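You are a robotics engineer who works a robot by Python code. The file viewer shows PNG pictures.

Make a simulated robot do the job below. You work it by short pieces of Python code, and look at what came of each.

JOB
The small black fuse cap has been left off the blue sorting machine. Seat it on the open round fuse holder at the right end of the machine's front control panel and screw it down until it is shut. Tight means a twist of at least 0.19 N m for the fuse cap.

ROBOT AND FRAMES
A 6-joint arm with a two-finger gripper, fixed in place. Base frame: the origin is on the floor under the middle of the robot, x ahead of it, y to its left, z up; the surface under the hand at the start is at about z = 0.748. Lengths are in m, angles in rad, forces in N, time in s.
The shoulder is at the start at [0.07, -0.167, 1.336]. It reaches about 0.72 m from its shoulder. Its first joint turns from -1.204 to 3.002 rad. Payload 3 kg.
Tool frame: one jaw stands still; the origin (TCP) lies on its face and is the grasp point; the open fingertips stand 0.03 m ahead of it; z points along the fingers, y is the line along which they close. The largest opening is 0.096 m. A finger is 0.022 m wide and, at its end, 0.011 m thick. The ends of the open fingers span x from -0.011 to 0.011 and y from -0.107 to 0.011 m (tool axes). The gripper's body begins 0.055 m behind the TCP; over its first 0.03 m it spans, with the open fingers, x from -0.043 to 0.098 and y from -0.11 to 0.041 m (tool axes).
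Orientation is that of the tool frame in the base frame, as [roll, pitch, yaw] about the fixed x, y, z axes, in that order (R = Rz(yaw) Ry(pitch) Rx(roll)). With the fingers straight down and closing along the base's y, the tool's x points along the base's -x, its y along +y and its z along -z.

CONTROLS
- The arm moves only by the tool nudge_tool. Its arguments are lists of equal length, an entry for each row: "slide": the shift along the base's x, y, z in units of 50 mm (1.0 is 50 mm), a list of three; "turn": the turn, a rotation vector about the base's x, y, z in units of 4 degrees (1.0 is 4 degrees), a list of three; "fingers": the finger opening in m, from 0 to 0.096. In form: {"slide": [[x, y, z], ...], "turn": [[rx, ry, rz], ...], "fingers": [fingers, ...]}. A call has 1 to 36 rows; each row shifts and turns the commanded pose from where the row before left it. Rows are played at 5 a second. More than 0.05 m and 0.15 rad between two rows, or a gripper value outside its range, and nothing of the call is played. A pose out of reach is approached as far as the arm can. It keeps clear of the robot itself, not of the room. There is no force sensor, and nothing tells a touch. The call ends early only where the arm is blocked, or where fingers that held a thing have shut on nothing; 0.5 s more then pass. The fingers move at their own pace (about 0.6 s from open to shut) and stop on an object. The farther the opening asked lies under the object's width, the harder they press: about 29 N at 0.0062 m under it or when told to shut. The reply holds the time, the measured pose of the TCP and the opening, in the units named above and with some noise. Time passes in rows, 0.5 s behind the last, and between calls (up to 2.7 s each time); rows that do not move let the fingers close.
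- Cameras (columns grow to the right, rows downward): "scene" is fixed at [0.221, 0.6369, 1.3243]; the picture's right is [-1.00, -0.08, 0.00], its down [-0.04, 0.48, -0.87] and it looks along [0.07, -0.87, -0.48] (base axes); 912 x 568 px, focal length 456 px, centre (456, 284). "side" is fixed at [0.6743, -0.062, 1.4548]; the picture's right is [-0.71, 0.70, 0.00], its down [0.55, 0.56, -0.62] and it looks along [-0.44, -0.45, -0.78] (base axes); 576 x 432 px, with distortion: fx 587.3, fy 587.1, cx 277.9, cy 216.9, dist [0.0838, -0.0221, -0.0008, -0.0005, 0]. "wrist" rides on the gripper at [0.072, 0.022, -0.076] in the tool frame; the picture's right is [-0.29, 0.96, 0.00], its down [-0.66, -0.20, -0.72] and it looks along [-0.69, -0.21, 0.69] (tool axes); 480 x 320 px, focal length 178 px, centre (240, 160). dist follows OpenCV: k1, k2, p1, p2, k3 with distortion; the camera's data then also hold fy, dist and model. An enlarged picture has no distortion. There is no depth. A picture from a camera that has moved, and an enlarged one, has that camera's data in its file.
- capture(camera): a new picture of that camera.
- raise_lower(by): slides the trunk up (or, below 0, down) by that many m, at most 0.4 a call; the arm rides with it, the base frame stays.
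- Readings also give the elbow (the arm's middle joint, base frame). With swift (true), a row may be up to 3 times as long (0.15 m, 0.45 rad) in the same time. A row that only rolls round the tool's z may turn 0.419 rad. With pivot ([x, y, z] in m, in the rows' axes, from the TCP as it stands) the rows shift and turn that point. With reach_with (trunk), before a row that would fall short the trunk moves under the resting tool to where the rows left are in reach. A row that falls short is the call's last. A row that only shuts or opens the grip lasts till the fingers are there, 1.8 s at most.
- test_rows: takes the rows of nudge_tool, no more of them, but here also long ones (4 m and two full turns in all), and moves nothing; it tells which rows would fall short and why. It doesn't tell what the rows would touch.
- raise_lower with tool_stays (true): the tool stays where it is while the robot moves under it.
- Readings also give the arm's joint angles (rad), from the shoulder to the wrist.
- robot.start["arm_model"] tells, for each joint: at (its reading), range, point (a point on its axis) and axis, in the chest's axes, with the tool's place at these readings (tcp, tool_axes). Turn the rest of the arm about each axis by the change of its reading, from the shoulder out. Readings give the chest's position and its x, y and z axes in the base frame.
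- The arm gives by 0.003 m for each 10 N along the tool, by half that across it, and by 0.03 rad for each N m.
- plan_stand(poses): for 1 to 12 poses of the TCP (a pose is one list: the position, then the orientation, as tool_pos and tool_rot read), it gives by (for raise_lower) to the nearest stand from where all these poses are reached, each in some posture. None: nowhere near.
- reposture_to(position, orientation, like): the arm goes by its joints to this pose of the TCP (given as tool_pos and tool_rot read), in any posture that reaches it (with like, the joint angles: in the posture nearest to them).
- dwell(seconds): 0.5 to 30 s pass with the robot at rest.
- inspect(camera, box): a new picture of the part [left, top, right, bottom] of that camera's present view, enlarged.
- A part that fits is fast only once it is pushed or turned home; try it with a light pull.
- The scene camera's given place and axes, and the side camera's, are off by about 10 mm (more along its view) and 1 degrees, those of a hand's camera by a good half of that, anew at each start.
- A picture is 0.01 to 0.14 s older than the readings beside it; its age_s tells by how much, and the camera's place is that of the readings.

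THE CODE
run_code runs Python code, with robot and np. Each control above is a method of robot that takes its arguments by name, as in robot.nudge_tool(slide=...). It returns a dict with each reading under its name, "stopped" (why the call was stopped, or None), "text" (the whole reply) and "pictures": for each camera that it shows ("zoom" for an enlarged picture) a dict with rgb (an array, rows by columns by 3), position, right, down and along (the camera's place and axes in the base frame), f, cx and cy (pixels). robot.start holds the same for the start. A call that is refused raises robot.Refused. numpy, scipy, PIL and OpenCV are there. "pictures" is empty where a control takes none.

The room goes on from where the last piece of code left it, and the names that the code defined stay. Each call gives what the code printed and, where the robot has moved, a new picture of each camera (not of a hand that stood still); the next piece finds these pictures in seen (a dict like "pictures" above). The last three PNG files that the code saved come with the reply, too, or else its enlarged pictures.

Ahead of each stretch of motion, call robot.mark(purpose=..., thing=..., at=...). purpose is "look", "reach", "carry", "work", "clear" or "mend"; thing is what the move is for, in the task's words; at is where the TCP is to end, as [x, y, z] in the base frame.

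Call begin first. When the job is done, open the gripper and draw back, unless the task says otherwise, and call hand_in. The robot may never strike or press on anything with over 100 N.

Request:
begin()

```text
The code runs in /workdir/runs/start0.
time: 0.0
tool_pos: [0.3003, -0.4211, 0.9514]
tool_rot: [3.139, 0.001, 3.141]
gripper_width: 0.0959
joint angles: [-0.672, 1.463, 0.0, 1.913, 1.215, -0.981, 0.414]
elbow: [0.074, -0.4281, 1.2953]
trunk travel left (down, up): [-0.913, 0.027]
chest position: [-0.0001, -0.0045, 1.3363]
chest axes: [[1.0, 0.0002, 0.0], [-0.0002, 1.0, 0.0028], [0.0, -0.0028, 1.0]]
at 0 s; pictures: scene, wrist, side
```

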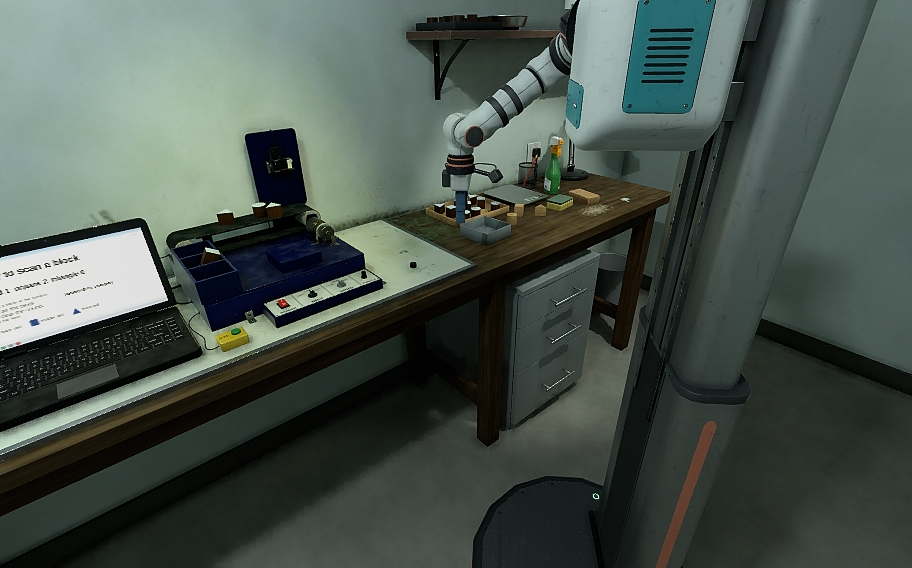

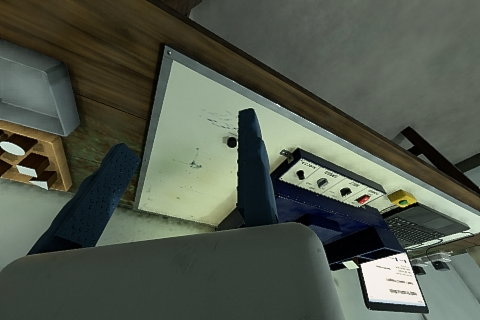

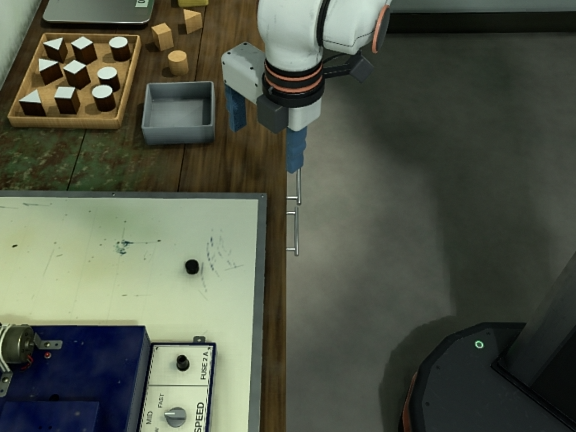

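```python
print({k:v for k,v in robot.start.items() if k not in('pictures',)})
for k,p in robot.start['pictures'].items():
    print(k,{a:b for a,b in p.items() if a!='rgb'})
z1=robot.inspect(camera='side',box=[162,240,222,290])
z2=robot.inspect(camera='side',box=[148,332,228,392])
z3=robot.inspect(camera='scene',box=[345,240,435,300])
for z in(z1,z2,z3):
    print(z['text']); p=z['pictures']['zoom']; print(p['rgb'].shape,{a:b for a,b in p.items() if a!='rgb'})
```

```text
{'stopped': None, 'text': 'time: 0.0\ntool_pos: [0.3003, -0.4211, 0.9514]\ntool_rot: [3.139, 0.001, 3.141]\ngripper_width: 0.0959\njoint angles: [-0.672, 1.463, 0.0, 1.913, 1.215, -0.981, 0.414]\nelbow: [0.074, -0.4281, 1.2953]\ntrunk travel left (down, up): [-0.913, 0.027]\nchest position: [-0.0001, -0.0045, 1.3363]\nchest axes: [[1.0, 0.0002, 0.0], [-0.0002, 1.0, 0.0028], [0.0, -0.0028, 1.0]]', 'time': 0.0, 'tool_pos': [0.3003, -0.4211, 0.9514], 'tool_rot': [3.139, 0.001, 3.141], 'gripper_width': 0.0959, 'joint angles': [-0.672, 1.463, 0.0, 1.913, 1.215, -0.981, 0.414], 'elbow': [0.074, -0.4281, 1.2953], 'trunk travel left (down, up)': [-0.913, 0.027], 'chest position': [-0.0001, -0.0045, 1.3363], 'chest axes': [[1.0, 0.0002, 0.0], [-0.0002, 1.0, 0.0028], [0.0, -0.0028, 1.0]], 'arm_model': {'at': [-0.67125, 1.46206, 0.0, 1.91323, 1.21475, -0.98018, 0.41364], 'range': [[-1.15192, 2.96706], [-0.40143, 2.56563], [0.0, 0.0], [0.03491, 2.51327], [-2.86234, 2.86234], [-2.00713, 2.00713], [-3.00197, 3.00197]], 'point': [[0.07, -0.0989, 0.0003], [0.07, -0.1632, 0.0004], [0.0647, -0.2415, -0.006], [0.0739, -0.4243, -0.0383], [0.143, -0.4223, -0.0929], [0.3011, -0.4154, -0.1919], [0.301, -0.4156, -0.2469]], 'axis': [[0.0, -1.0, 0.0028], [-0.783, 0.0018, 0.622], [0.0, 0.0, 0.0], [0.6184, -0.1062, 0.7787], [0.7602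, 0.3322, -0.5584], [0.4023, -0.9155, 0.0032], [-0.0004, -0.0036, -1.0]], 'slides': [False, False, False, False, False, False, False], 'tcp': [0.301, -0.416, -0.3819], 'tool_axes': [[-1.0, -0.0004, 0.0004], [-0.0004, 1.0, -0.0036], [-0.0004, -0.0036, -1.0]]}}
scene {'position': array([0.221 , 0.6369, 1.3243]), 'right': array([-0.997 , -0.0771,  0.    ]), 'down': array([-0.0374,  0.4835, -0.8745]), 'along': array([ 0.0675, -0.8719, -0.485 ]), 'f': 456.4, 'cx': 456.0, 'cy': 284.0, 'age_s': 0.059}
wrist {'position': array([ 0.2285, -0.4001,  1.0273]), 'right': array([0.292 , 0.9564, 0.0032]), 'down': array([ 0.6608, -0.2041,  0.7223]), 'along': array([ 0.6915, -0.2088, -0.6916]), 'f': 177.6, 'cx': 240.0, 'cy': 160.0, 'age_s': 0.03}
side {'position': array([ 0.6743, -0.062 ,  1.4548]), 'right': array([-0.7132,  0.701 ,  0.    ]), 'down': array([ 0.5475,  0.557 , -0.6245]), 'along': array([-0.4377, -0.4454, -0.781 ]), 'f': 587.3, 'cx': 277.9, 'cy': 216.9, 'fy': 587.1, 'dist': array([ 0.0838, -0.0221, -0.0008, -0.0005,  0.    ]), 'model': 'radial', 'age_s': 0.063}
8.71 times; it has an f, cx and cy of its own
(435, 576, 3) {'position': array([ 0.6743, -0.062 ,  1.4548]), 'right': array([-0.7132,  0.701 ,  0.    ]), 'down': array([ 0.5475,  0.557 , -0.6245]), 'along': array([-0.4377, -0.4454, -0.781 ]), 'f': 5118.2, 'cx': 1034.4, 'cy': -201.0, 'age_s': 0.063}
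7.25 times; it has an f, cx and cy of its own
(435, 576, 3) {'position': array([ 0.6743, -0.062 ,  1.4548]), 'right': array([-0.7132,  0.701 ,  0.    ]), 'down': array([ 0.5475,  0.557 , -0.6245]), 'along': array([-0.4377, -0.4454, -0.781 ]), 'f': 4258.2, 'cx': 935.0, 'cy': -827.9, 'age_s': 0.063}
9.47 times; it has an f, cx and cy of its own
(568, 912, 3) {'position': array([0.221 , 0.6369, 1.3243]), 'right': array([-0.997 , -0.0771,  0.    ]), 'down': array([-0.0374,  0.4835, -0.8745]), 'along': array([ 0.0675, -0.8719, -0.485 ]), 'f': 4320.2, 'cx': 1080.8, 'cy': 416.5, 'age_s': 0.059}
at 0 s; pictures: 002_zoom.png, 003_zoom.png, 004_zoom.png
```

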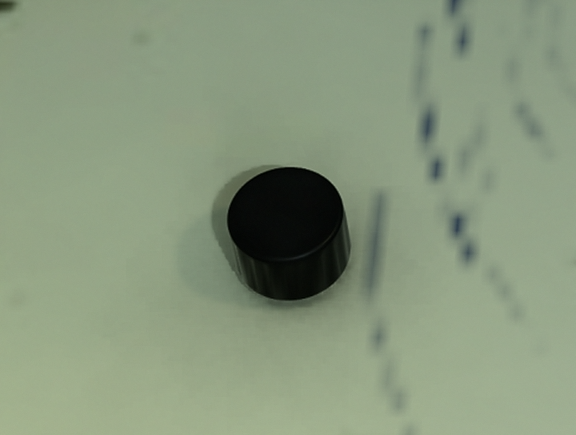

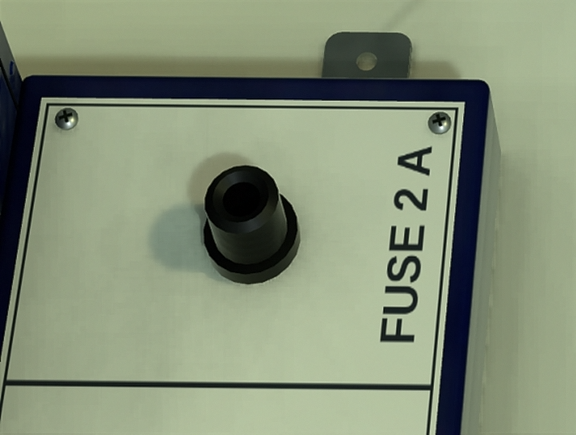

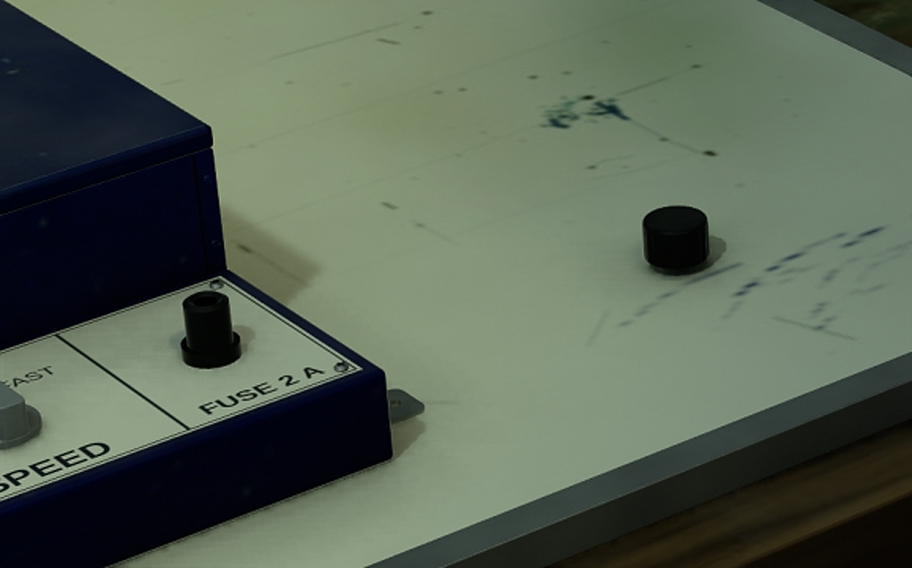

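```python
from PIL import Image
import cv2
from scipy.spatial.transform import Rotation as Rot
def zoom(cam,box,name=None,gam=0.5):
    r=robot.inspect(camera=cam,box=[float(b) for b in box]); p=r['pictures']['zoom']
    if name:
        Image.fromarray((255*(p['rgb']/255.)**gam).astype(np.uint8)).save(name)
    print(name,r['text'],p['rgb'].shape,p['f'],p['cx'],p['cy'])
    return p
sc_cap=zoom('scene',[398,252,428,277],'a1.png')
sc_hol=zoom('scene',[348,262,378,287],'a2.png')
w_all=zoom('wrist',[212,125,322,195],'a3.png')
```

```text
a1.png 16.00 times; it has an f, cx and cy of its own (568, 912, 3) 7301.7 1144.0 596.0
a2.png 16.00 times; it has an f, cx and cy of its own (568, 912, 3) 7301.7 1944.0 436.0
a3.png 4.36 times; it has an f, cx and cy of its own (320, 480, 3) 775.2 122.2 160.0
at 0 s; pictures: a1.png, a2.png, a3.png
```

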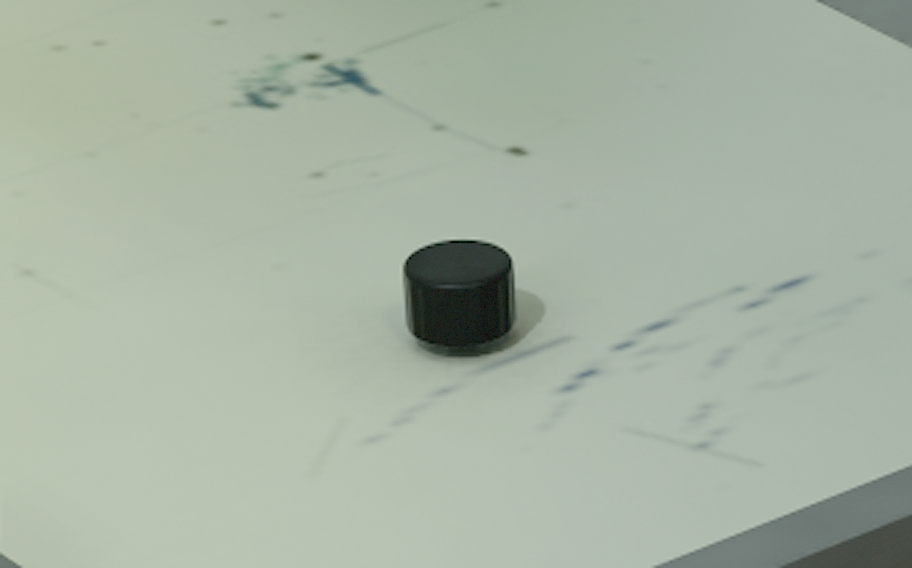

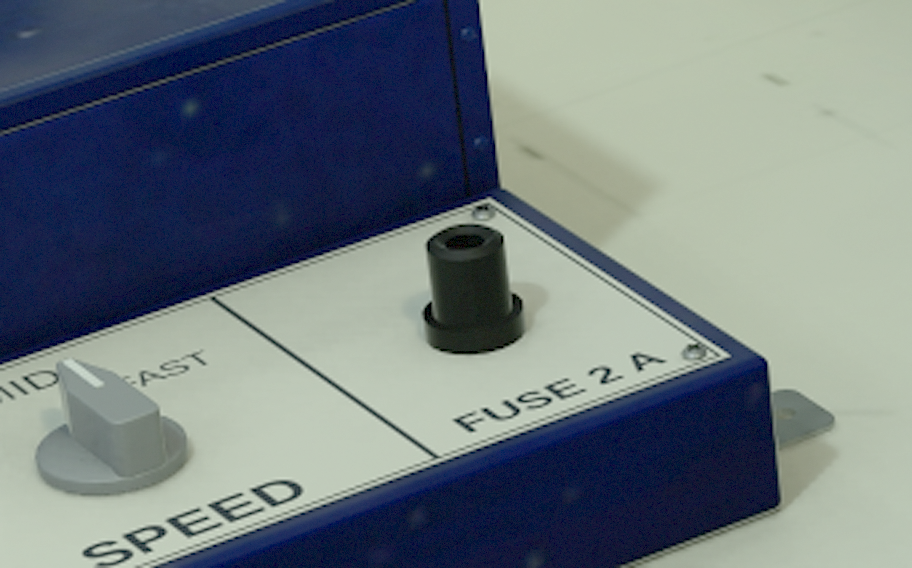

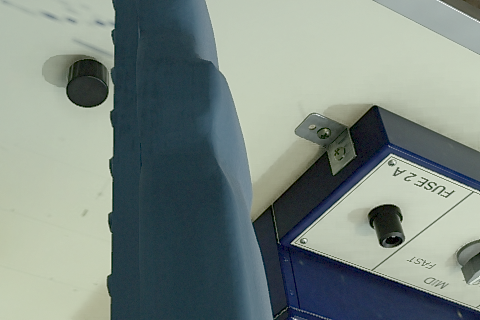

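```python
w_cap=zoom('wrist',[212,130,252,156],'a1.png')
w_hol=zoom('wrist',[276,159,321,189],'a2.png')
s_hol=zoom('side',[160,345,205,380],'a3.png')
for n in('a1','a2'):
    im=Image.open(n+'.png'); im.resize((960,640),Image.BICUBIC).save(n+'.png')
```

```text
a1.png 12.00 times; it has an f, cx and cy of its own (320, 480, 3) 2131.7 336.0 364.0
a2.png 10.67 times; it has an f, cx and cy of its own (320, 480, 3) 1894.8 -384.0 10.7
a3.png 12.53 times; it has an f, cx and cy of its own (435, 576, 3) 7358.2 1474.2 -1595.5
at 0 s; pictures: a3.png, a1.png, a2.png
```

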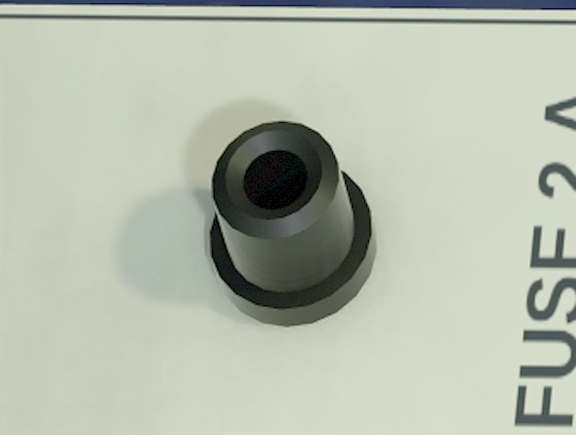

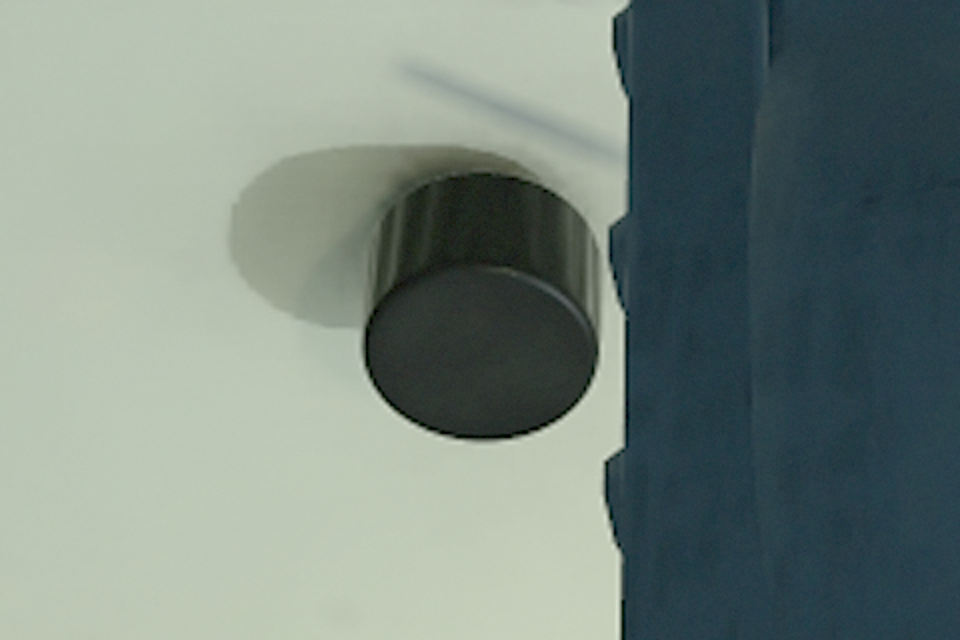

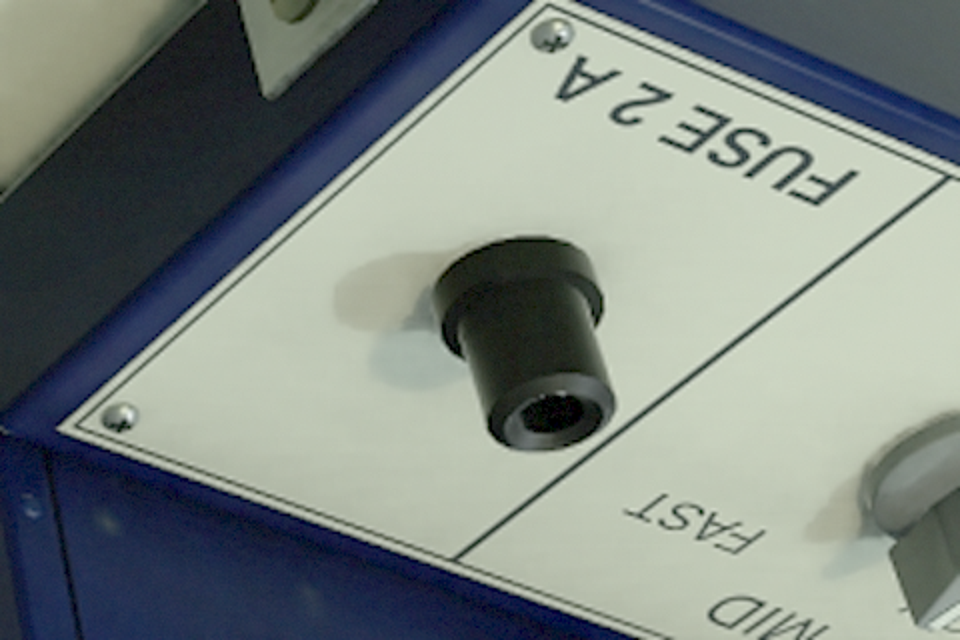

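```python
def ray(p,u,v):
    d=p['along']+p['right']*(u-p['cx'])/p['f']+p['down']*(v-p['cy'])/p['f']
    return np.array(p['position']),d/np.linalg.norm(d)
def proj(p,X):
    d=np.asarray(X)-p['position']; z=d@p['along']
    return np.stack([p['cx']+p['f']*(d@p['right'])/z,p['cy']+p['f']*(d@p['down'])/z],-1)
def tri(obs):
    A=np.zeros((3,3));b=np.zeros(3)
    rs=[ray(*o) for o in obs]
    for o,d in rs:
        M=np.eye(3)-np.outer(d,d);A+=M;b+=M@o
    X=np.linalg.solve(A,b)
    return X,[round(float(np.linalg.norm(np.cross(X-o,d))),4) for o,d in rs]
def onz(p,u,v,z):
    o,d=ray(p,u,v); return o+d*(z-o[2])/d[2]
np.set_printoptions(precision=4,suppress=True)
s_cap=z1['pictures']['zoom']; s_pan=z2['pictures']['zoom']; sc_all=z3['pictures']['zoom']
F={'cap':[(s_cap,285.5,213.5),(sc_cap,458.5,263),(w_cap,240.5,176.5)],
 'hol':[(s_hol,275,177),(sc_hol,465,240),(w_hol,276,206.5)],
 'scr_back':[(s_pan,66,119),(sc_hol,483,211),(w_hol,60,208.5)],
 'scr_front':[(s_pan,439,123),(sc_hol,694,351),(w_hol,276,18)],
 'ln_back':[(s_pan,7,383),(sc_hol,213,298),(w_hol,228,279)],
 'ln_front':[(s_pan,432,387),(sc_hol,437,457),(w_hol,474,89)],
}
for k,o in F.items():
    print(k,tri(o),tri([o[0],o[2]]),tri([o[0],o[1]]))
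for k,z in(('cap',0.762),('hol',0.80)):
    print(k,[onz(*o,z) for o in F[k]])
X=tri(F['cap'])[0]
print('cap dia',117/s_cap['f']*((X-s_cap['position'])@s_cap['along']),110/sc_cap['f']*((X-sc_cap['position'])@sc_cap['along']),118/w_cap['f']*((X-w_cap['position'])@w_cap['along']))
X=tri(F['hol'])[0]
print('hol dia',126/s_hol['f']*((X-s_cap['position'])@s_cap['along']),78/sc_cap['f']*((X-sc_cap['position'])@sc_cap['along']))
s_g=zoom('side',[205,30,365,185],'a1.png',0.7)
sc_g=zoom('scene',[420,140,520,235],'a2.png',0.7)
sc_m=zoom('scene',[230,180,430,320],'a3.png',0.6)
```

```text
cap (array([ 0.433 , -0.4783,  0.7679]), [0.0025, 0.008, 0.0066]) (array([ 0.4371, -0.4772,  0.7719]), [0.0019, 0.0019]) (array([ 0.4296, -0.4849,  0.759 ]), [0.0031, 0.0031])
hol (array([ 0.538 , -0.3621,  0.7985]), [0.0027, 0.0077, 0.0062]) (array([ 0.5419, -0.3613,  0.8025]), [0.0013, 0.0013]) (array([ 0.5363, -0.3678,  0.7891]), [0.0028, 0.0028])
scr_back (array([ 0.547 , -0.4019,  0.7829]), [0.0028, 0.0079, 0.0064]) (array([ 0.5509, -0.401 ,  0.7869]), [0.0016, 0.0016]) (array([ 0.5454, -0.4082,  0.7731]), [0.003, 0.003])
scr_front (array([ 0.5019, -0.3565,  0.7827]), [0.0027, 0.0078, 0.0063]) (array([ 0.506 , -0.3557,  0.7866]), [0.0014, 0.0014]) (array([ 0.4996, -0.3619,  0.7737]), [0.0031, 0.0031])
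ln_back (array([ 0.5828, -0.3706,  0.7825]), [0.0027, 0.0081, 0.0065]) (array([ 0.5865, -0.3698,  0.787 ]), [0.0014, 0.0014]) (array([ 0.5817, -0.3769,  0.7722]), [0.0028, 0.0028])
ln_front (array([ 0.5335, -0.3211,  0.7825]), [0.0025, 0.0079, 0.0064]) (array([ 0.5374, -0.3205,  0.7868]), [0.0013, 0.0013]) (array([ 0.5316, -0.3261,  0.7732]), [0.0029, 0.0029])
cap [array([ 0.4335, -0.4809,  0.762 ]), array([ 0.4267, -0.4832,  0.762 ]), array([ 0.4464, -0.4822,  0.762 ])]
hol [array([ 0.541 , -0.3611,  0.8   ]), array([ 0.5282, -0.3506,  0.8   ]), array([ 0.5465, -0.362 ,  0.8   ])]
cap dia 0.018916285981393548 0.018929250961493303 0.018659900641323123
hol dia 0.012087849477802472 0.01225752816965765
a1.png 2.84 times; it has an f, cx and cy of its own (435, 576, 3) 1666.1 267.7 525.5
a2.png 5.98 times; it has an f, cx and cy of its own (568, 912, 3) 2728.5 372.3 861.0
a3.png 4.06 times; it has an f, cx and cy of its own (568, 912, 3) 1851.5 967.2 421.9
at 0 s; pictures: a1.png, a2.png, a3.png
```

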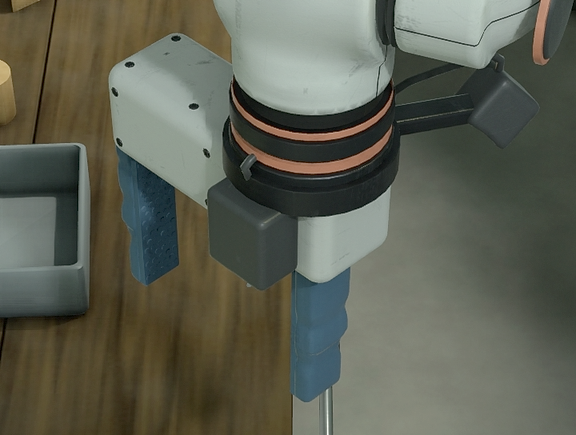

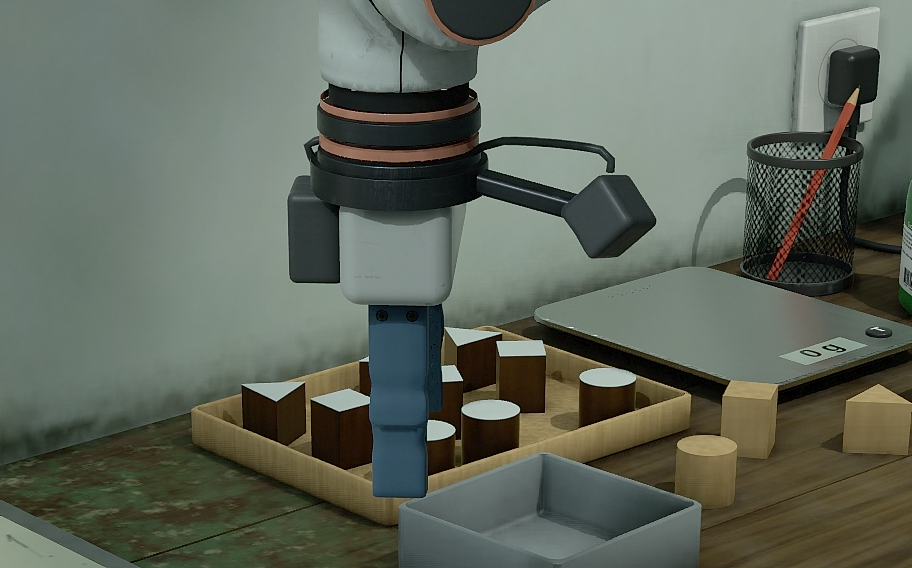

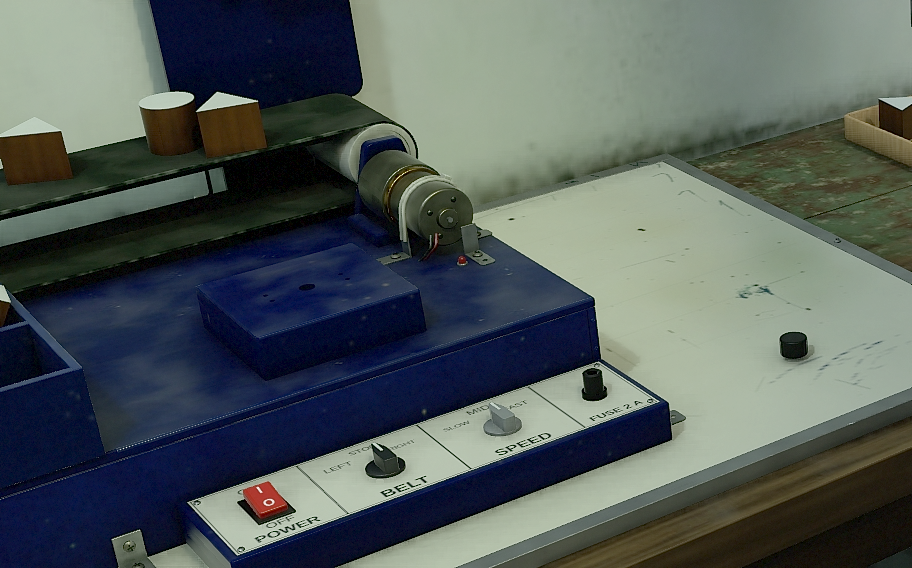

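```python
from scipy.optimize import least_squares
AM=robot.start['arm_model']
def fk(q,chest=np.array([0,-0.0045,1.3363]),CA=np.array(robot.start['chest axes']).T,pts=False):
    R=np.eye(3);t=np.zeros(3);P=[]
    for i in range(7):
        a=np.array(AM['axis'][i]);p=np.array(AM['point'][i])
        P.append(chest+CA@(R@p+t))
        if np.linalg.norm(a)<.5: continue
        Ri=Rot.from_rotvec(a/np.linalg.norm(a)*(q[i]-AM['at'][i])).as_matrix()
        t=t+R@(p-Ri@p);R=R@Ri
    pos=chest+CA@(R@np.array(AM['tcp'])+t);Rt=CA@R@np.array(AM['tool_axes']).T
    return (pos,Rt,P) if pts else (pos,Rt)
def Rdown(yaw): return Rot.from_euler('xyz',[np.pi,0,yaw]).as_matrix()
idx=[0,1,3,4,5,6]
def ik(pos,R,q0,dz=0):
    def f(x):
        q=np.zeros(7);q[idx]=x
        p,Rt=fk(q,np.array([0,-0.0045,1.3363+dz]))
        return np.r_[p-pos,0.2*Rot.from_matrix(Rt@R.T).as_rotvec()]
    lo=np.array([AM['range'][i][0] for i in idx]);hi=np.array([AM['range'][i][1] for i in idx]);lo[-1]=-10;hi[-1]=10
    s=least_squares(f,np.clip(np.array(q0)[idx],lo+1e-3,hi-1e-3),bounds=(lo,hi))
    q=np.zeros(7);q[idx]=s.x
    return q,np.linalg.norm(s.fun)
q0=robot.start['joint angles']
print(fk(q0))
for dz in(0,-0.1,-0.15,-0.2,-0.25,-0.3,-0.35):
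    print(dz)
    for n,P in(('start',[0.3,-0.421,0.951]),('cap',[0.436,-0.478,0.787]),('hol',[0.55,-0.365,0.82]),('holup',[0.55,-0.365,0.88])):
        q,e=ik(np.array(P),Rdown(np.pi),q0,dz); print('  ',n,q,round(e,4),fk(q,np.array([0,-0.0045,1.3363+dz]),pts=True)[2][3])
print(robot.plan_stand(poses=[[0.436,-0.478,0.787,np.pi,0,0],[0.551,-0.365,0.815,np.pi,0,0],[0.551,-0.365,0.815,np.pi,0,np.pi],[0.551,-0.365,0.88,np.pi,0,0]])['text'])
```

```text
(array([ 0.3008, -0.4196,  0.9532]), array([[-1.    , -0.0005, -0.002 ],
       [-0.0005,  1.    , -0.0018],
       [ 0.002 , -0.0018, -1.    ]]))
0
   start [-0.6356  1.4057  0.      1.9026  1.1893 -1.026   0.3853] 0.0 [ 0.0667 -0.4267  1.2852]
   cap [ 0.6356  0.4379  0.      0.2935  0.3888 -0.8709 -0.4833] 0.0547 [ 0.2335 -0.279   1.1614]
   hol [ 0.824   0.2198  0.      0.2435  0.1484 -0.9024 -0.2306] 0.0661 [ 0.2769 -0.2249  1.1825]
   holup [ 0.9284  0.239   0.      0.2436  0.1411 -1.0659 -0.2448] 0.0408 [ 0.2909 -0.2298  1.2056]
-0.1
   start [-0.357   1.5354  0.      1.9264  1.4505 -1.3764  0.3649] 0.0394 [ 0.0927 -0.4301  1.2179]
   cap [ 0.8139  0.5075  0.      0.2964  0.362  -1.1692 -0.5204] 0.0101 [ 0.2559 -0.2953  1.0988]
   hol [ 1.0023  0.2507  0.      0.2428  0.1326 -1.1767 -0.2528] 0.027 [ 0.2993 -0.2328  1.1227]
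   holup [-1.1519  2.5656  0.      1.6285  1.5083 -0.1286  1.0444] 0.0822 [ 0.2824 -0.3106  1.3006]
-0.15
   start [-0.1804  1.5657  0.      1.9279  1.5548 -1.5651  0.3578] 0.0493 [ 0.097  -0.4302  1.18  ]
   cap [ 0.6841  0.5645  0.      0.6763  0.4305 -1.4554 -0.4334] 0.0 [ 0.2317 -0.3081  1.0318]
   hol [-1.1519  2.5656  0.      1.6357  1.5185 -0.1306  1.0353] 0.0853 [ 0.2824 -0.3106  1.2506]
   holup [-1.0659  2.5656  0.      1.6574  1.633  -0.1814  0.9157] 0.079 [ 0.2761 -0.3106  1.2686]
-0.2
   start [ 0.0023  1.5937  0.      1.927   1.6498 -1.7349  0.3605] 0.0525 [ 0.0977 -0.4301  1.1424]
   cap [-1.1519  2.4039  0.      1.3279  2.5945 -0.5398 -0.235 ] 0.0303 [ 0.2588 -0.3442  1.1901]
   hol [-1.1046  2.5656  0.      1.6366  1.5634 -0.1547  0.9854] 0.0789 [ 0.2791 -0.3106  1.2106]
   holup [-0.8836  2.5656  0.      1.7041  2.0156 -0.3231  0.536 ] 0.0793 [ 0.2578 -0.3106  1.2546]
-0.25
   start [ 0.1901  1.6179  0.      1.9243  1.7358 -1.8856  0.3709] 0.0486 [ 0.0949 -0.4299  1.1037]
   cap [-1.1519  2.4471  0.      1.1377  2.7645 -0.783  -0.3807] 0.005 [ 0.2656 -0.3356  1.1431]
   hol [-0.919   2.5656  0.      1.7046  1.9242 -0.2907  0.6264] 0.0793 [ 0.2618 -0.3106  1.1979]
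   holup [-0.8069  2.5656  0.      1.4147  2.7816 -0.6815 -0.2093] 0.0758 [ 0.2482 -0.3106  1.2186]
-0.3
   start [ 0.3725  1.6451  0.      1.9196  1.8162 -2.0071  0.3843] 0.0374 [ 0.0887 -0.4295  1.0645]
   cap [-0.994   2.4167  0.      1.1829  2.6619 -0.9001 -0.3258] 0.0 [ 0.2498 -0.3417  1.1203]
   hol [-0.8293  2.5656  0.      1.4136  2.789  -0.6601 -0.2169] 0.0764 [ 0.2511 -0.3106  1.1646]
   holup [-0.6995  2.5656  0.      1.4082  2.7618 -0.791  -0.1882] 0.0755 [ 0.2329 -0.3106  1.187 ]
-0.35
   start [ 0.4713  1.7645  0.      1.9059  1.935  -2.0071  0.364 ] 0.0201 [ 0.0718 -0.4253  1.0439]
   cap [-0.8237  2.3894  0.      1.2377  2.5618 -1.0108 -0.2668] 0.0 [ 0.2295 -0.347   1.0963]
   hol [-0.7204  2.5656  0.      1.4108  2.7641 -0.7691 -0.1908] 0.0752 [ 0.2361 -0.3106  1.1335]
   holup [-0.5995  2.5656  0.      1.3873  2.7587 -0.8976 -0.1836] 0.079 [ 0.2171 -0.3106  1.1525]
by: None
at 0 s; pictures: scene, wrist, side
```

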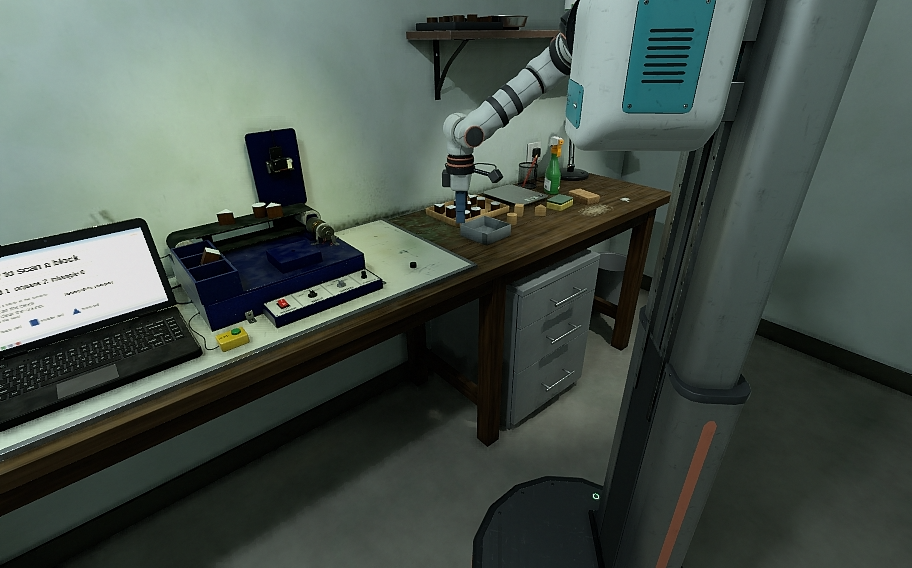

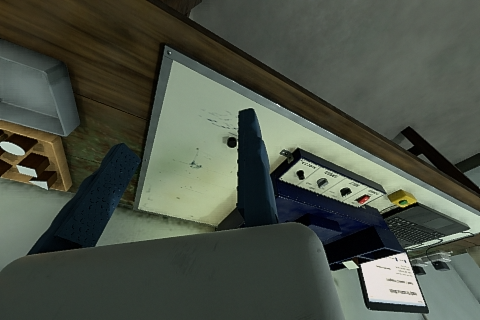

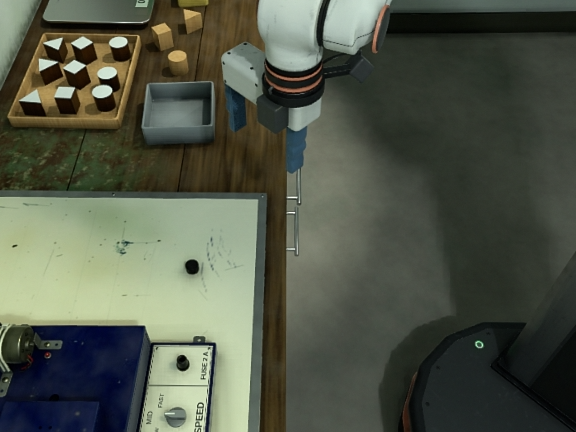

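```python
rng=np.random.default_rng(0)
def allik(P,R,dz,n=25):
    sols=[]
    for _ in range(n):
        q=np.array([rng.uniform(*AM['range'][i]) for i in range(7)])
        q,e=ik(np.array(P),R,q,dz)
        q[6]=(q[6]+np.pi)%(2*np.pi)-np.pi
        if e<1e-4 and not any(np.abs(q-s).max()<0.02 for s in sols): sols.append(q)
    return sols
import time
t=time.time()
for dz in(-0.15,-0.2,-0.25,-0.3,-0.35):
    print(dz)
    for n,P in(('cap',[0.436,-0.478,0.787]),('hol',[0.54,-0.361,0.82]),('holup',[0.54,-0.361,0.85])):
        for q in allik(P,Rdown(np.pi),dz,10): print('  ',n,q)
print(time.time()-t)
for poses in ([[0.436,-0.478,0.787,np.pi,0,np.pi]],[[0.54,-0.361,0.82,np.pi,0,np.pi]],[[0.551,-0.365,0.82,np.pi,0,np.pi]],[[0.551,-0.365,0.82,np.pi,0,np.pi],[0.436,-0.478,0.787,np.pi,0,np.pi],[0.551,-0.365,0.85,np.pi,0,np.pi]]):
    print(robot.plan_stand(poses=poses)['text'])
```

```text
-0.15
   cap [ 0.7618  0.7515  0.      0.3563 -2.6053  1.3132  2.4187]
   cap [ 0.6841  0.5645  0.      0.6763  0.4305 -1.4554 -0.4334]
   holup [ 1.2419  0.2671  0.      0.0693  0.088  -1.3229 -0.275 ]
   holup [ 1.0649  0.2727  0.      0.4097  0.1312 -1.491  -0.2505]
-0.2
   cap [ 0.6023  0.6337  0.      0.9664  0.5119 -1.6597 -0.3446]
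   cap [ 0.6536  0.8263  0.      0.6655 -2.5172  1.5231  2.5241]
   hol [ 1.0179  0.2814  0.      0.573   0.1464 -1.6082 -0.2357]
   holup [ 1.0099  0.2913  0.      0.7006  0.1552 -1.7277 -0.2242]
-0.25
   cap [ 0.6066  0.6936  0.      1.1247  0.572  -1.8149 -0.2882]
   cap [ 0.6559  0.8889  0.      0.8156 -2.4747  1.6727  2.5774]
   hol [ 1.0218  0.2964  0.      0.7543  0.1568 -1.7929 -0.22  ]
   holup [ 1.0562  0.3019  0.      0.805   0.154  -1.8773 -0.2179]
-0.3
   cap [-1.0345  2.1934  0.      0.934  -0.505   1.031   2.5437]
   cap [ 0.7145  0.9349  0.      0.9005 -2.466   1.8077  2.6018]
   cap [ 0.6646  0.737   0.      1.2127  0.6068 -1.9533 -0.2567]
   hol [ 1.0881  0.304   0.      0.8227  0.1486 -1.9261 -0.2189]
   holup [ 1.1476  0.3047  0.      0.8275  0.1351 -1.989  -0.2241]
-0.35
   cap [ 0.8204  0.9584  0.      0.9404 -2.5004  1.9388  2.5985]
   cap [-0.8237  2.3894  0.      1.2377  2.5618 -1.0108 -0.2668]
   cap [-0.8714  2.1813  0.      0.9445 -0.6143  1.1553  2.5892]
2.9723923206329346
by: -0.3
by: -0.3
by: None
by: None
at 0 s; pictures: scene, wrist, side
```

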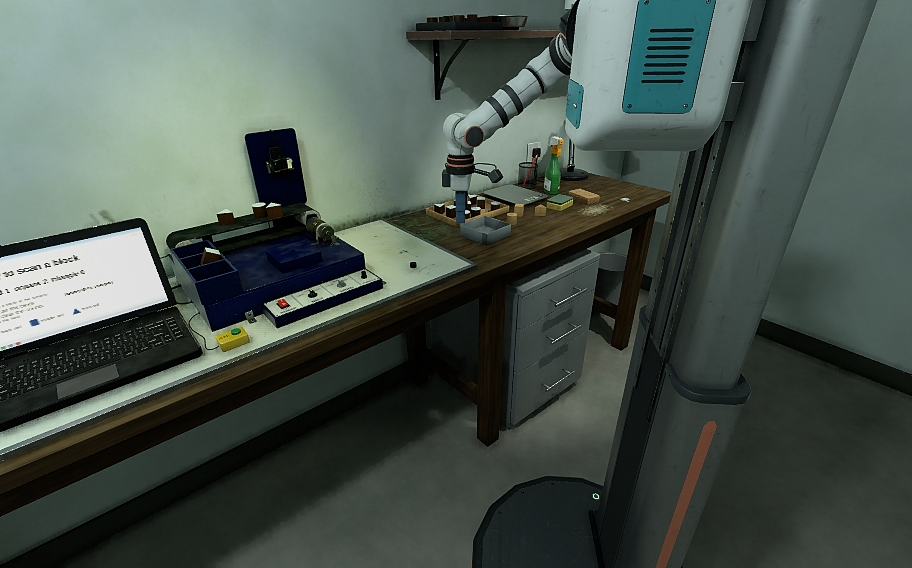

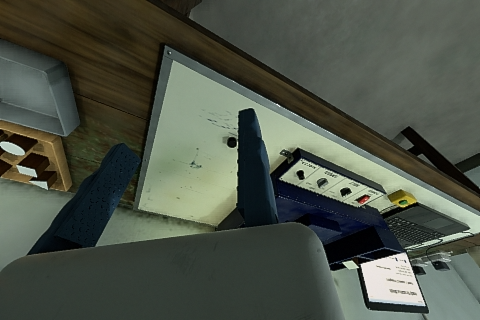

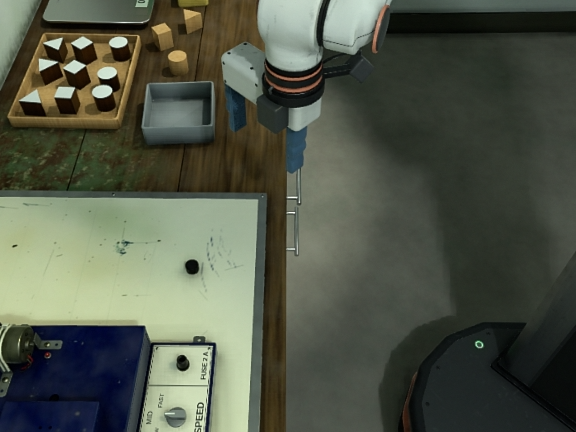

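```python
qh=np.array([1.02,0.296,0,0.75,0.157,-1.79,-0.22])
for dz in(-0.24,-0.26,-0.28,-0.30):
    print(dz)
    for z in(0.815,0.845):
      for r in(-0.0095,0,0.0095,0.014,0.018):
        P=np.array([0.54,-0.361,z])+r*np.array([0.92,-0.39,0])
        q,e=ik(P,Rdown(np.pi),qh,dz);print('  ',z,r,q,round(e,4))
for r in(0.003,0.006,0.0095,0.012):
    P=np.array([0.54,-0.361,0.82])+r*np.array([0.92,-0.39,0])
    print(r,robot.plan_stand(poses=[list(P)+[np.pi,0,np.pi]])['text'])
# posture along the way in
for dz in(-0.27,):
    q=np.array(q0)
    for s in np.linspace(0,1,11):
        P=np.array([0.3003,-0.4211,0.9514])*(1-s)+s*np.array([0.436,-0.478,0.85])
        q,e=ik(P,Rdown(np.pi),q,dz*s);print(round(s,1),q,round(e,4))
```

```text
-0.24
   0.815 -0.0095 [ 0.9348  0.299   0.      0.8567  0.181  -1.8091 -0.1999] 0.0
   0.815 0 [ 1.0118  0.2927  0.      0.7158  0.1559 -1.7448 -0.2229] 0.0
   0.815 0.0095 [ 1.1207  0.2856  0.      0.5135  0.1232 -1.6495 -0.2487] 0.0
   0.815 0.014 [ 1.2284  0.2805  0.      0.3096  0.093  -1.5505 -0.2669] 0.0
   0.815 0.018 [ 1.2684  0.2794  0.      0.234   0.0815 -1.5047 -0.272 ] 0.0026
   0.845 -0.0095 [ 0.9673  0.306   0.      0.912   0.1814 -1.8963 -0.1959] 0.0
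   0.845 0 [ 1.0368  0.2995  0.      0.7836  0.1562 -1.8369 -0.2184] 0.0
   0.845 0.0095 [ 1.1262  0.2926  0.      0.6166  0.1265 -1.7578 -0.2419] 0.0
   0.845 0.014 [ 1.1854  0.2889  0.      0.505   0.1082 -1.7041 -0.2543] 0.0
   0.845 0.018 [ 1.2767  0.2844  0.      0.3313  0.0814 -1.619  -0.2689] 0.0
-0.26
   0.815 -0.0095 [ 0.9547  0.304   0.      0.8966  0.1818 -1.8685 -0.1967] 0.0
   0.815 0 [ 1.0262  0.2975  0.      0.765   0.1568 -1.808  -0.2194] 0.0
   0.815 0.0095 [ 1.1201  0.2906  0.      0.59    0.1266 -1.7255 -0.2434] 0.0
   0.815 0.014 [ 1.1858  0.2868  0.      0.4664  0.1068 -1.6659 -0.2566] 0.0
   0.815 0.018 [ 1.3088  0.2816  0.      0.232   0.0718 -1.5491 -0.2739] 0.0004
   0.845 -0.0095 [ 0.9971  0.3092  0.      0.9347  0.1785 -1.9482 -0.1957] 0.0
   0.845 0 [ 1.0635  0.3025  0.      0.8106  0.1529 -1.89   -0.218 ] 0.0
   0.845 0.0095 [ 1.1469  0.2956  0.      0.6536  0.1237 -1.815  -0.2407] 0.0
   0.845 0.014 [ 1.1991  0.2921  0.      0.5548  0.1067 -1.7672 -0.2522] 0.0
   0.845 0.018 [ 1.2644  0.2883  0.      0.4306  0.0865 -1.7064 -0.2639] 0.0
-0.28
   0.815 -0.0095 [ 0.9814  0.3078  0.      0.9247  0.1802 -1.9228 -0.1955] 0.0
   0.815 0 [ 1.0493  0.3012  0.      0.7987  0.1549 -1.8642 -0.2179] 0.0
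   0.815 0.0095 [ 1.1353  0.2943  0.      0.6375  0.1255 -1.7876 -0.241 ] 0.0
   0.815 0.014 [ 1.1903  0.2907  0.      0.5336  0.108  -1.7374 -0.2529] 0.0
   0.815 0.018 [ 1.2638  0.2867  0.      0.394   0.0859 -1.6691 -0.2655] 0.0
   0.845 -0.0095 [ 1.0326  0.311   0.      0.9472  0.1729 -1.9955 -0.1974] 0.0
   0.845 0 [ 1.0971  0.3043  0.      0.8252  0.1468 -1.9374 -0.2195] 0.0
   0.845 0.0095 [ 1.1771  0.2974  0.      0.6733  0.1176 -1.864  -0.2417] 0.0
   0.845 0.014 [ 1.226   0.2939  0.      0.5801  0.101  -1.8185 -0.2526] 0.0
   0.845 0.018 [ 1.2838  0.2903  0.      0.4697  0.0826 -1.7642 -0.2632] 0.0
-0.3
   0.815 -0.0095 [ 1.0142  0.3102  0.      0.9422  0.176  -1.9724 -0.1963] 0.0
   0.815 0 [ 1.0795  0.3036  0.      0.8194  0.1502 -1.9144 -0.2185] 0.0
   0.815 0.0095 [ 1.1609  0.2967  0.      0.6654  0.121  -1.8405 -0.2409] 0.0
   0.815 0.014 [ 1.2112  0.2931  0.      0.57    0.1043 -1.7941 -0.2521] 0.0
   0.815 0.018 [ 1.2718  0.2895  0.      0.4546  0.0853 -1.7374 -0.2632] 0.0
   0.845 -0.0095 [ 1.1038  0.3066  0.      0.8857  0.1483 -2.0071 -0.2128] 0.0049
   0.845 0 [ 1.1368  0.3048  0.      0.8284  0.1378 -1.9794 -0.2229] 0.0
   0.845 0.0095 [ 1.2153  0.2979  0.      0.6778  0.1083 -1.9057 -0.2445] 0.0
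   0.845 0.014 [ 1.263   0.2944  0.      0.5862  0.0917 -1.8604 -0.255 ] 0.0
   0.845 0.018 [ 1.3186  0.2909  0.      0.4793  0.0736 -1.8074 -0.265 ] 0.0
0.003 by: None
0.006 by: None
0.0095 by: None
0.012 by: None
0.0 [-0.6363  1.4091  0.      1.9026  1.192  -1.0242  0.3859] 0.0
0.1 [-0.5785  1.4415  0.      1.8861  1.254  -1.0627  0.3598] 0.0
0.2 [-0.4378  1.3644  0.      1.8573  1.2466 -1.2086  0.3004] 0.0
0.3 [-0.2908  1.2794  0.      1.8198  1.2184 -1.3591  0.2439] 0.0
0.4 [-0.1435  1.1945  0.      1.7734  1.1746 -1.5037  0.1887] 0.0
0.5 [ 0.003   1.1115  0.      1.7174  1.1161 -1.6385  0.1317] 0.0
0.6 [ 0.1485  1.031   0.      1.6507  1.0427 -1.7599  0.0699] 0.0
0.7 [ 0.2931  0.954   0.      1.5718  0.9542 -1.8644  0.0009] 0.0
0.8 [ 0.4373  0.8813  0.      1.4787  0.8509 -1.9483 -0.0764] 0.0
0.9 [ 0.5812  0.8143  0.      1.3695  0.7354 -2.0071 -0.1611] 0.0001
1.0 [ 0.6994  0.7712  0.      1.2609  0.6423 -2.0071 -0.238 ] 0.0066
at 0 s; pictures: scene, wrist, side
```

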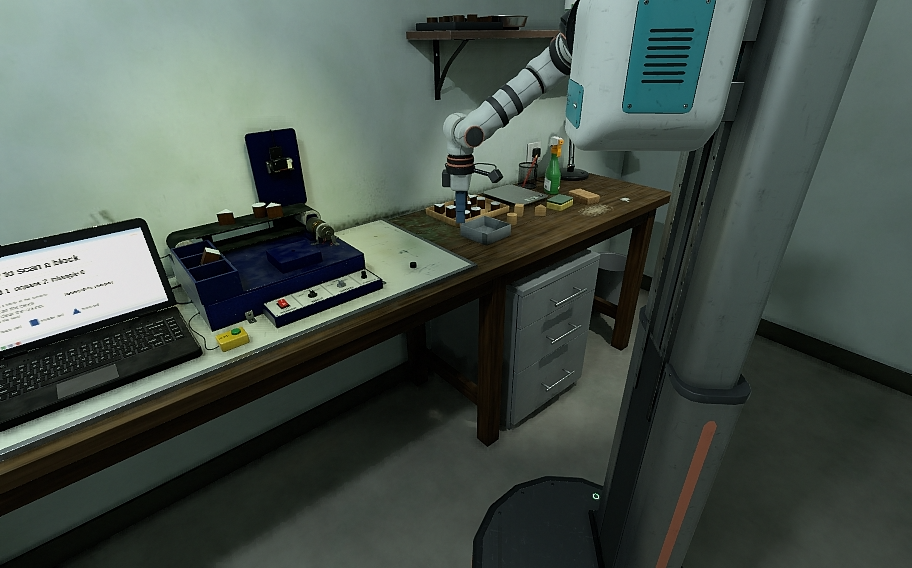

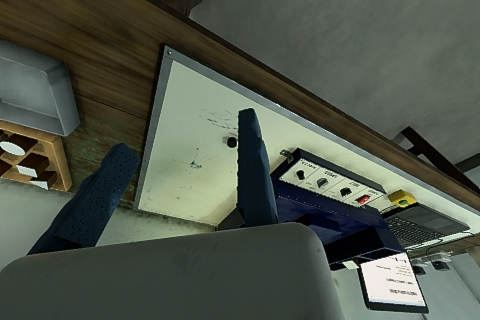

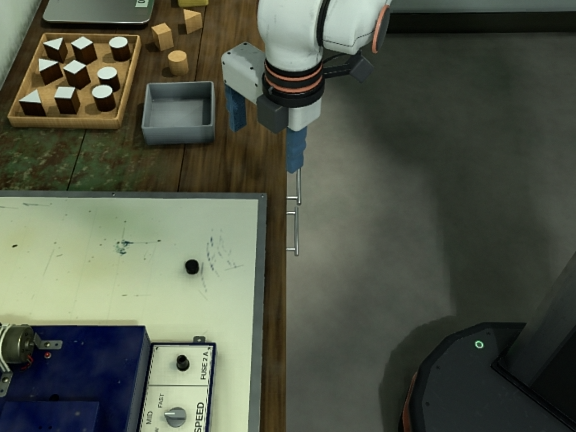

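```python
SZ={'wrist':(480,320),'side':(576,432),'scene':(912,568)}
def mosaic(cam,box,s=5):
    W,H=SZ[cam];tw,th=W/s,H/s
    nx=int(np.ceil((box[2]-box[0]-tw)/(tw*0.9)))+1;ny=int(np.ceil((box[3]-box[1]-th)/(th*0.9)))+1
    tiles=[]
    for y in np.linspace(box[1],box[3]-th,max(ny,1)):
        for x in np.linspace(box[0],box[2]-tw,max(nx,1)):
            tiles.append(robot.inspect(camera=cam,box=[int(x),int(y),int(x+tw),int(y+th)])['pictures']['zoom'])
    f=np.mean([t['f'] for t in tiles])
    x0=min(-t['cx']/t['f'] for t in tiles);x1=max((t['rgb'].shape[1]-t['cx'])/t['f'] for t in tiles)
    y0=min(-t['cy']/t['f'] for t in tiles);y1=max((t['rgb'].shape[0]-t['cy'])/t['f'] for t in tiles)
    cx,cy=-x0*f,-y0*f;w,h=int((x1-x0)*f),int((y1-y0)*f)
    out=np.zeros((h,w,3),np.uint8)
    for t in tiles:
        k=f/t['f'];M=np.array([[k,0,cx-k*t['cx']],[0,k,cy-k*t['cy']]])
        im=cv2.warpAffine(t['rgb'],M,(w,h),flags=cv2.INTER_LINEAR)
        m=cv2.warpAffine(np.ones(t['rgb'].shape[:2],np.float32),M,(w,h))>0.999
        out[m]=im[m]
    p={k:np.mean([t[k] for t in tiles],0) for k in('position','right','down','along')}
    print(cam,len(tiles),'pos sd',np.std([t['position'] for t in tiles],0),np.std([t['along'] for t in tiles],0))
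    p.update(f=f,cx=cx,cy=cy,rgb=out,cam=cam);return p
def save(p,name,gam=0.6,sc=1):
    im=p['rgb'] if isinstance(p,dict) else p
    im=(255*(im/255.)**gam).astype(np.uint8)
    if sc!=1: im=cv2.resize(im,None,fx=sc,fy=sc,interpolation=cv2.INTER_CUBIC)
    Image.fromarray(im).save(name)
t=time.time()
V={}
V['w0']=mosaic('wrist',[110,35,400,235],5)
V['side']=mosaic('side',[0,180,300,432],4)
V['scene']=mosaic('scene',[255,210,480,335],6)
for k,n in zip(V,('a1','a2','a3')): save(V[k],n+'.png')
print(time.time()-t)
for i in range(3):
    r=robot.capture(camera='wrist');print(r['text'],r['pictures']['wrist']['position'],r['pictures']['wrist']['along'])
```

```text
wrist 16 pos sd [0. 0. 0.] [0. 0. 0.]
side 9 pos sd [0. 0. 0.] [0. 0. 0.]
scene 4 pos sd [0. 0. 0.] [0. 0. 0.]
15.344267129898071
taken [ 0.2285 -0.4001  1.0273] [ 0.6915 -0.2088 -0.6916]
taken [ 0.2285 -0.4001  1.0273] [ 0.6915 -0.2088 -0.6916]
taken [ 0.2285 -0.4001  1.0273] [ 0.6915 -0.2088 -0.6916]
at 0 s; pictures: a1.png, a2.png, a3.png
```

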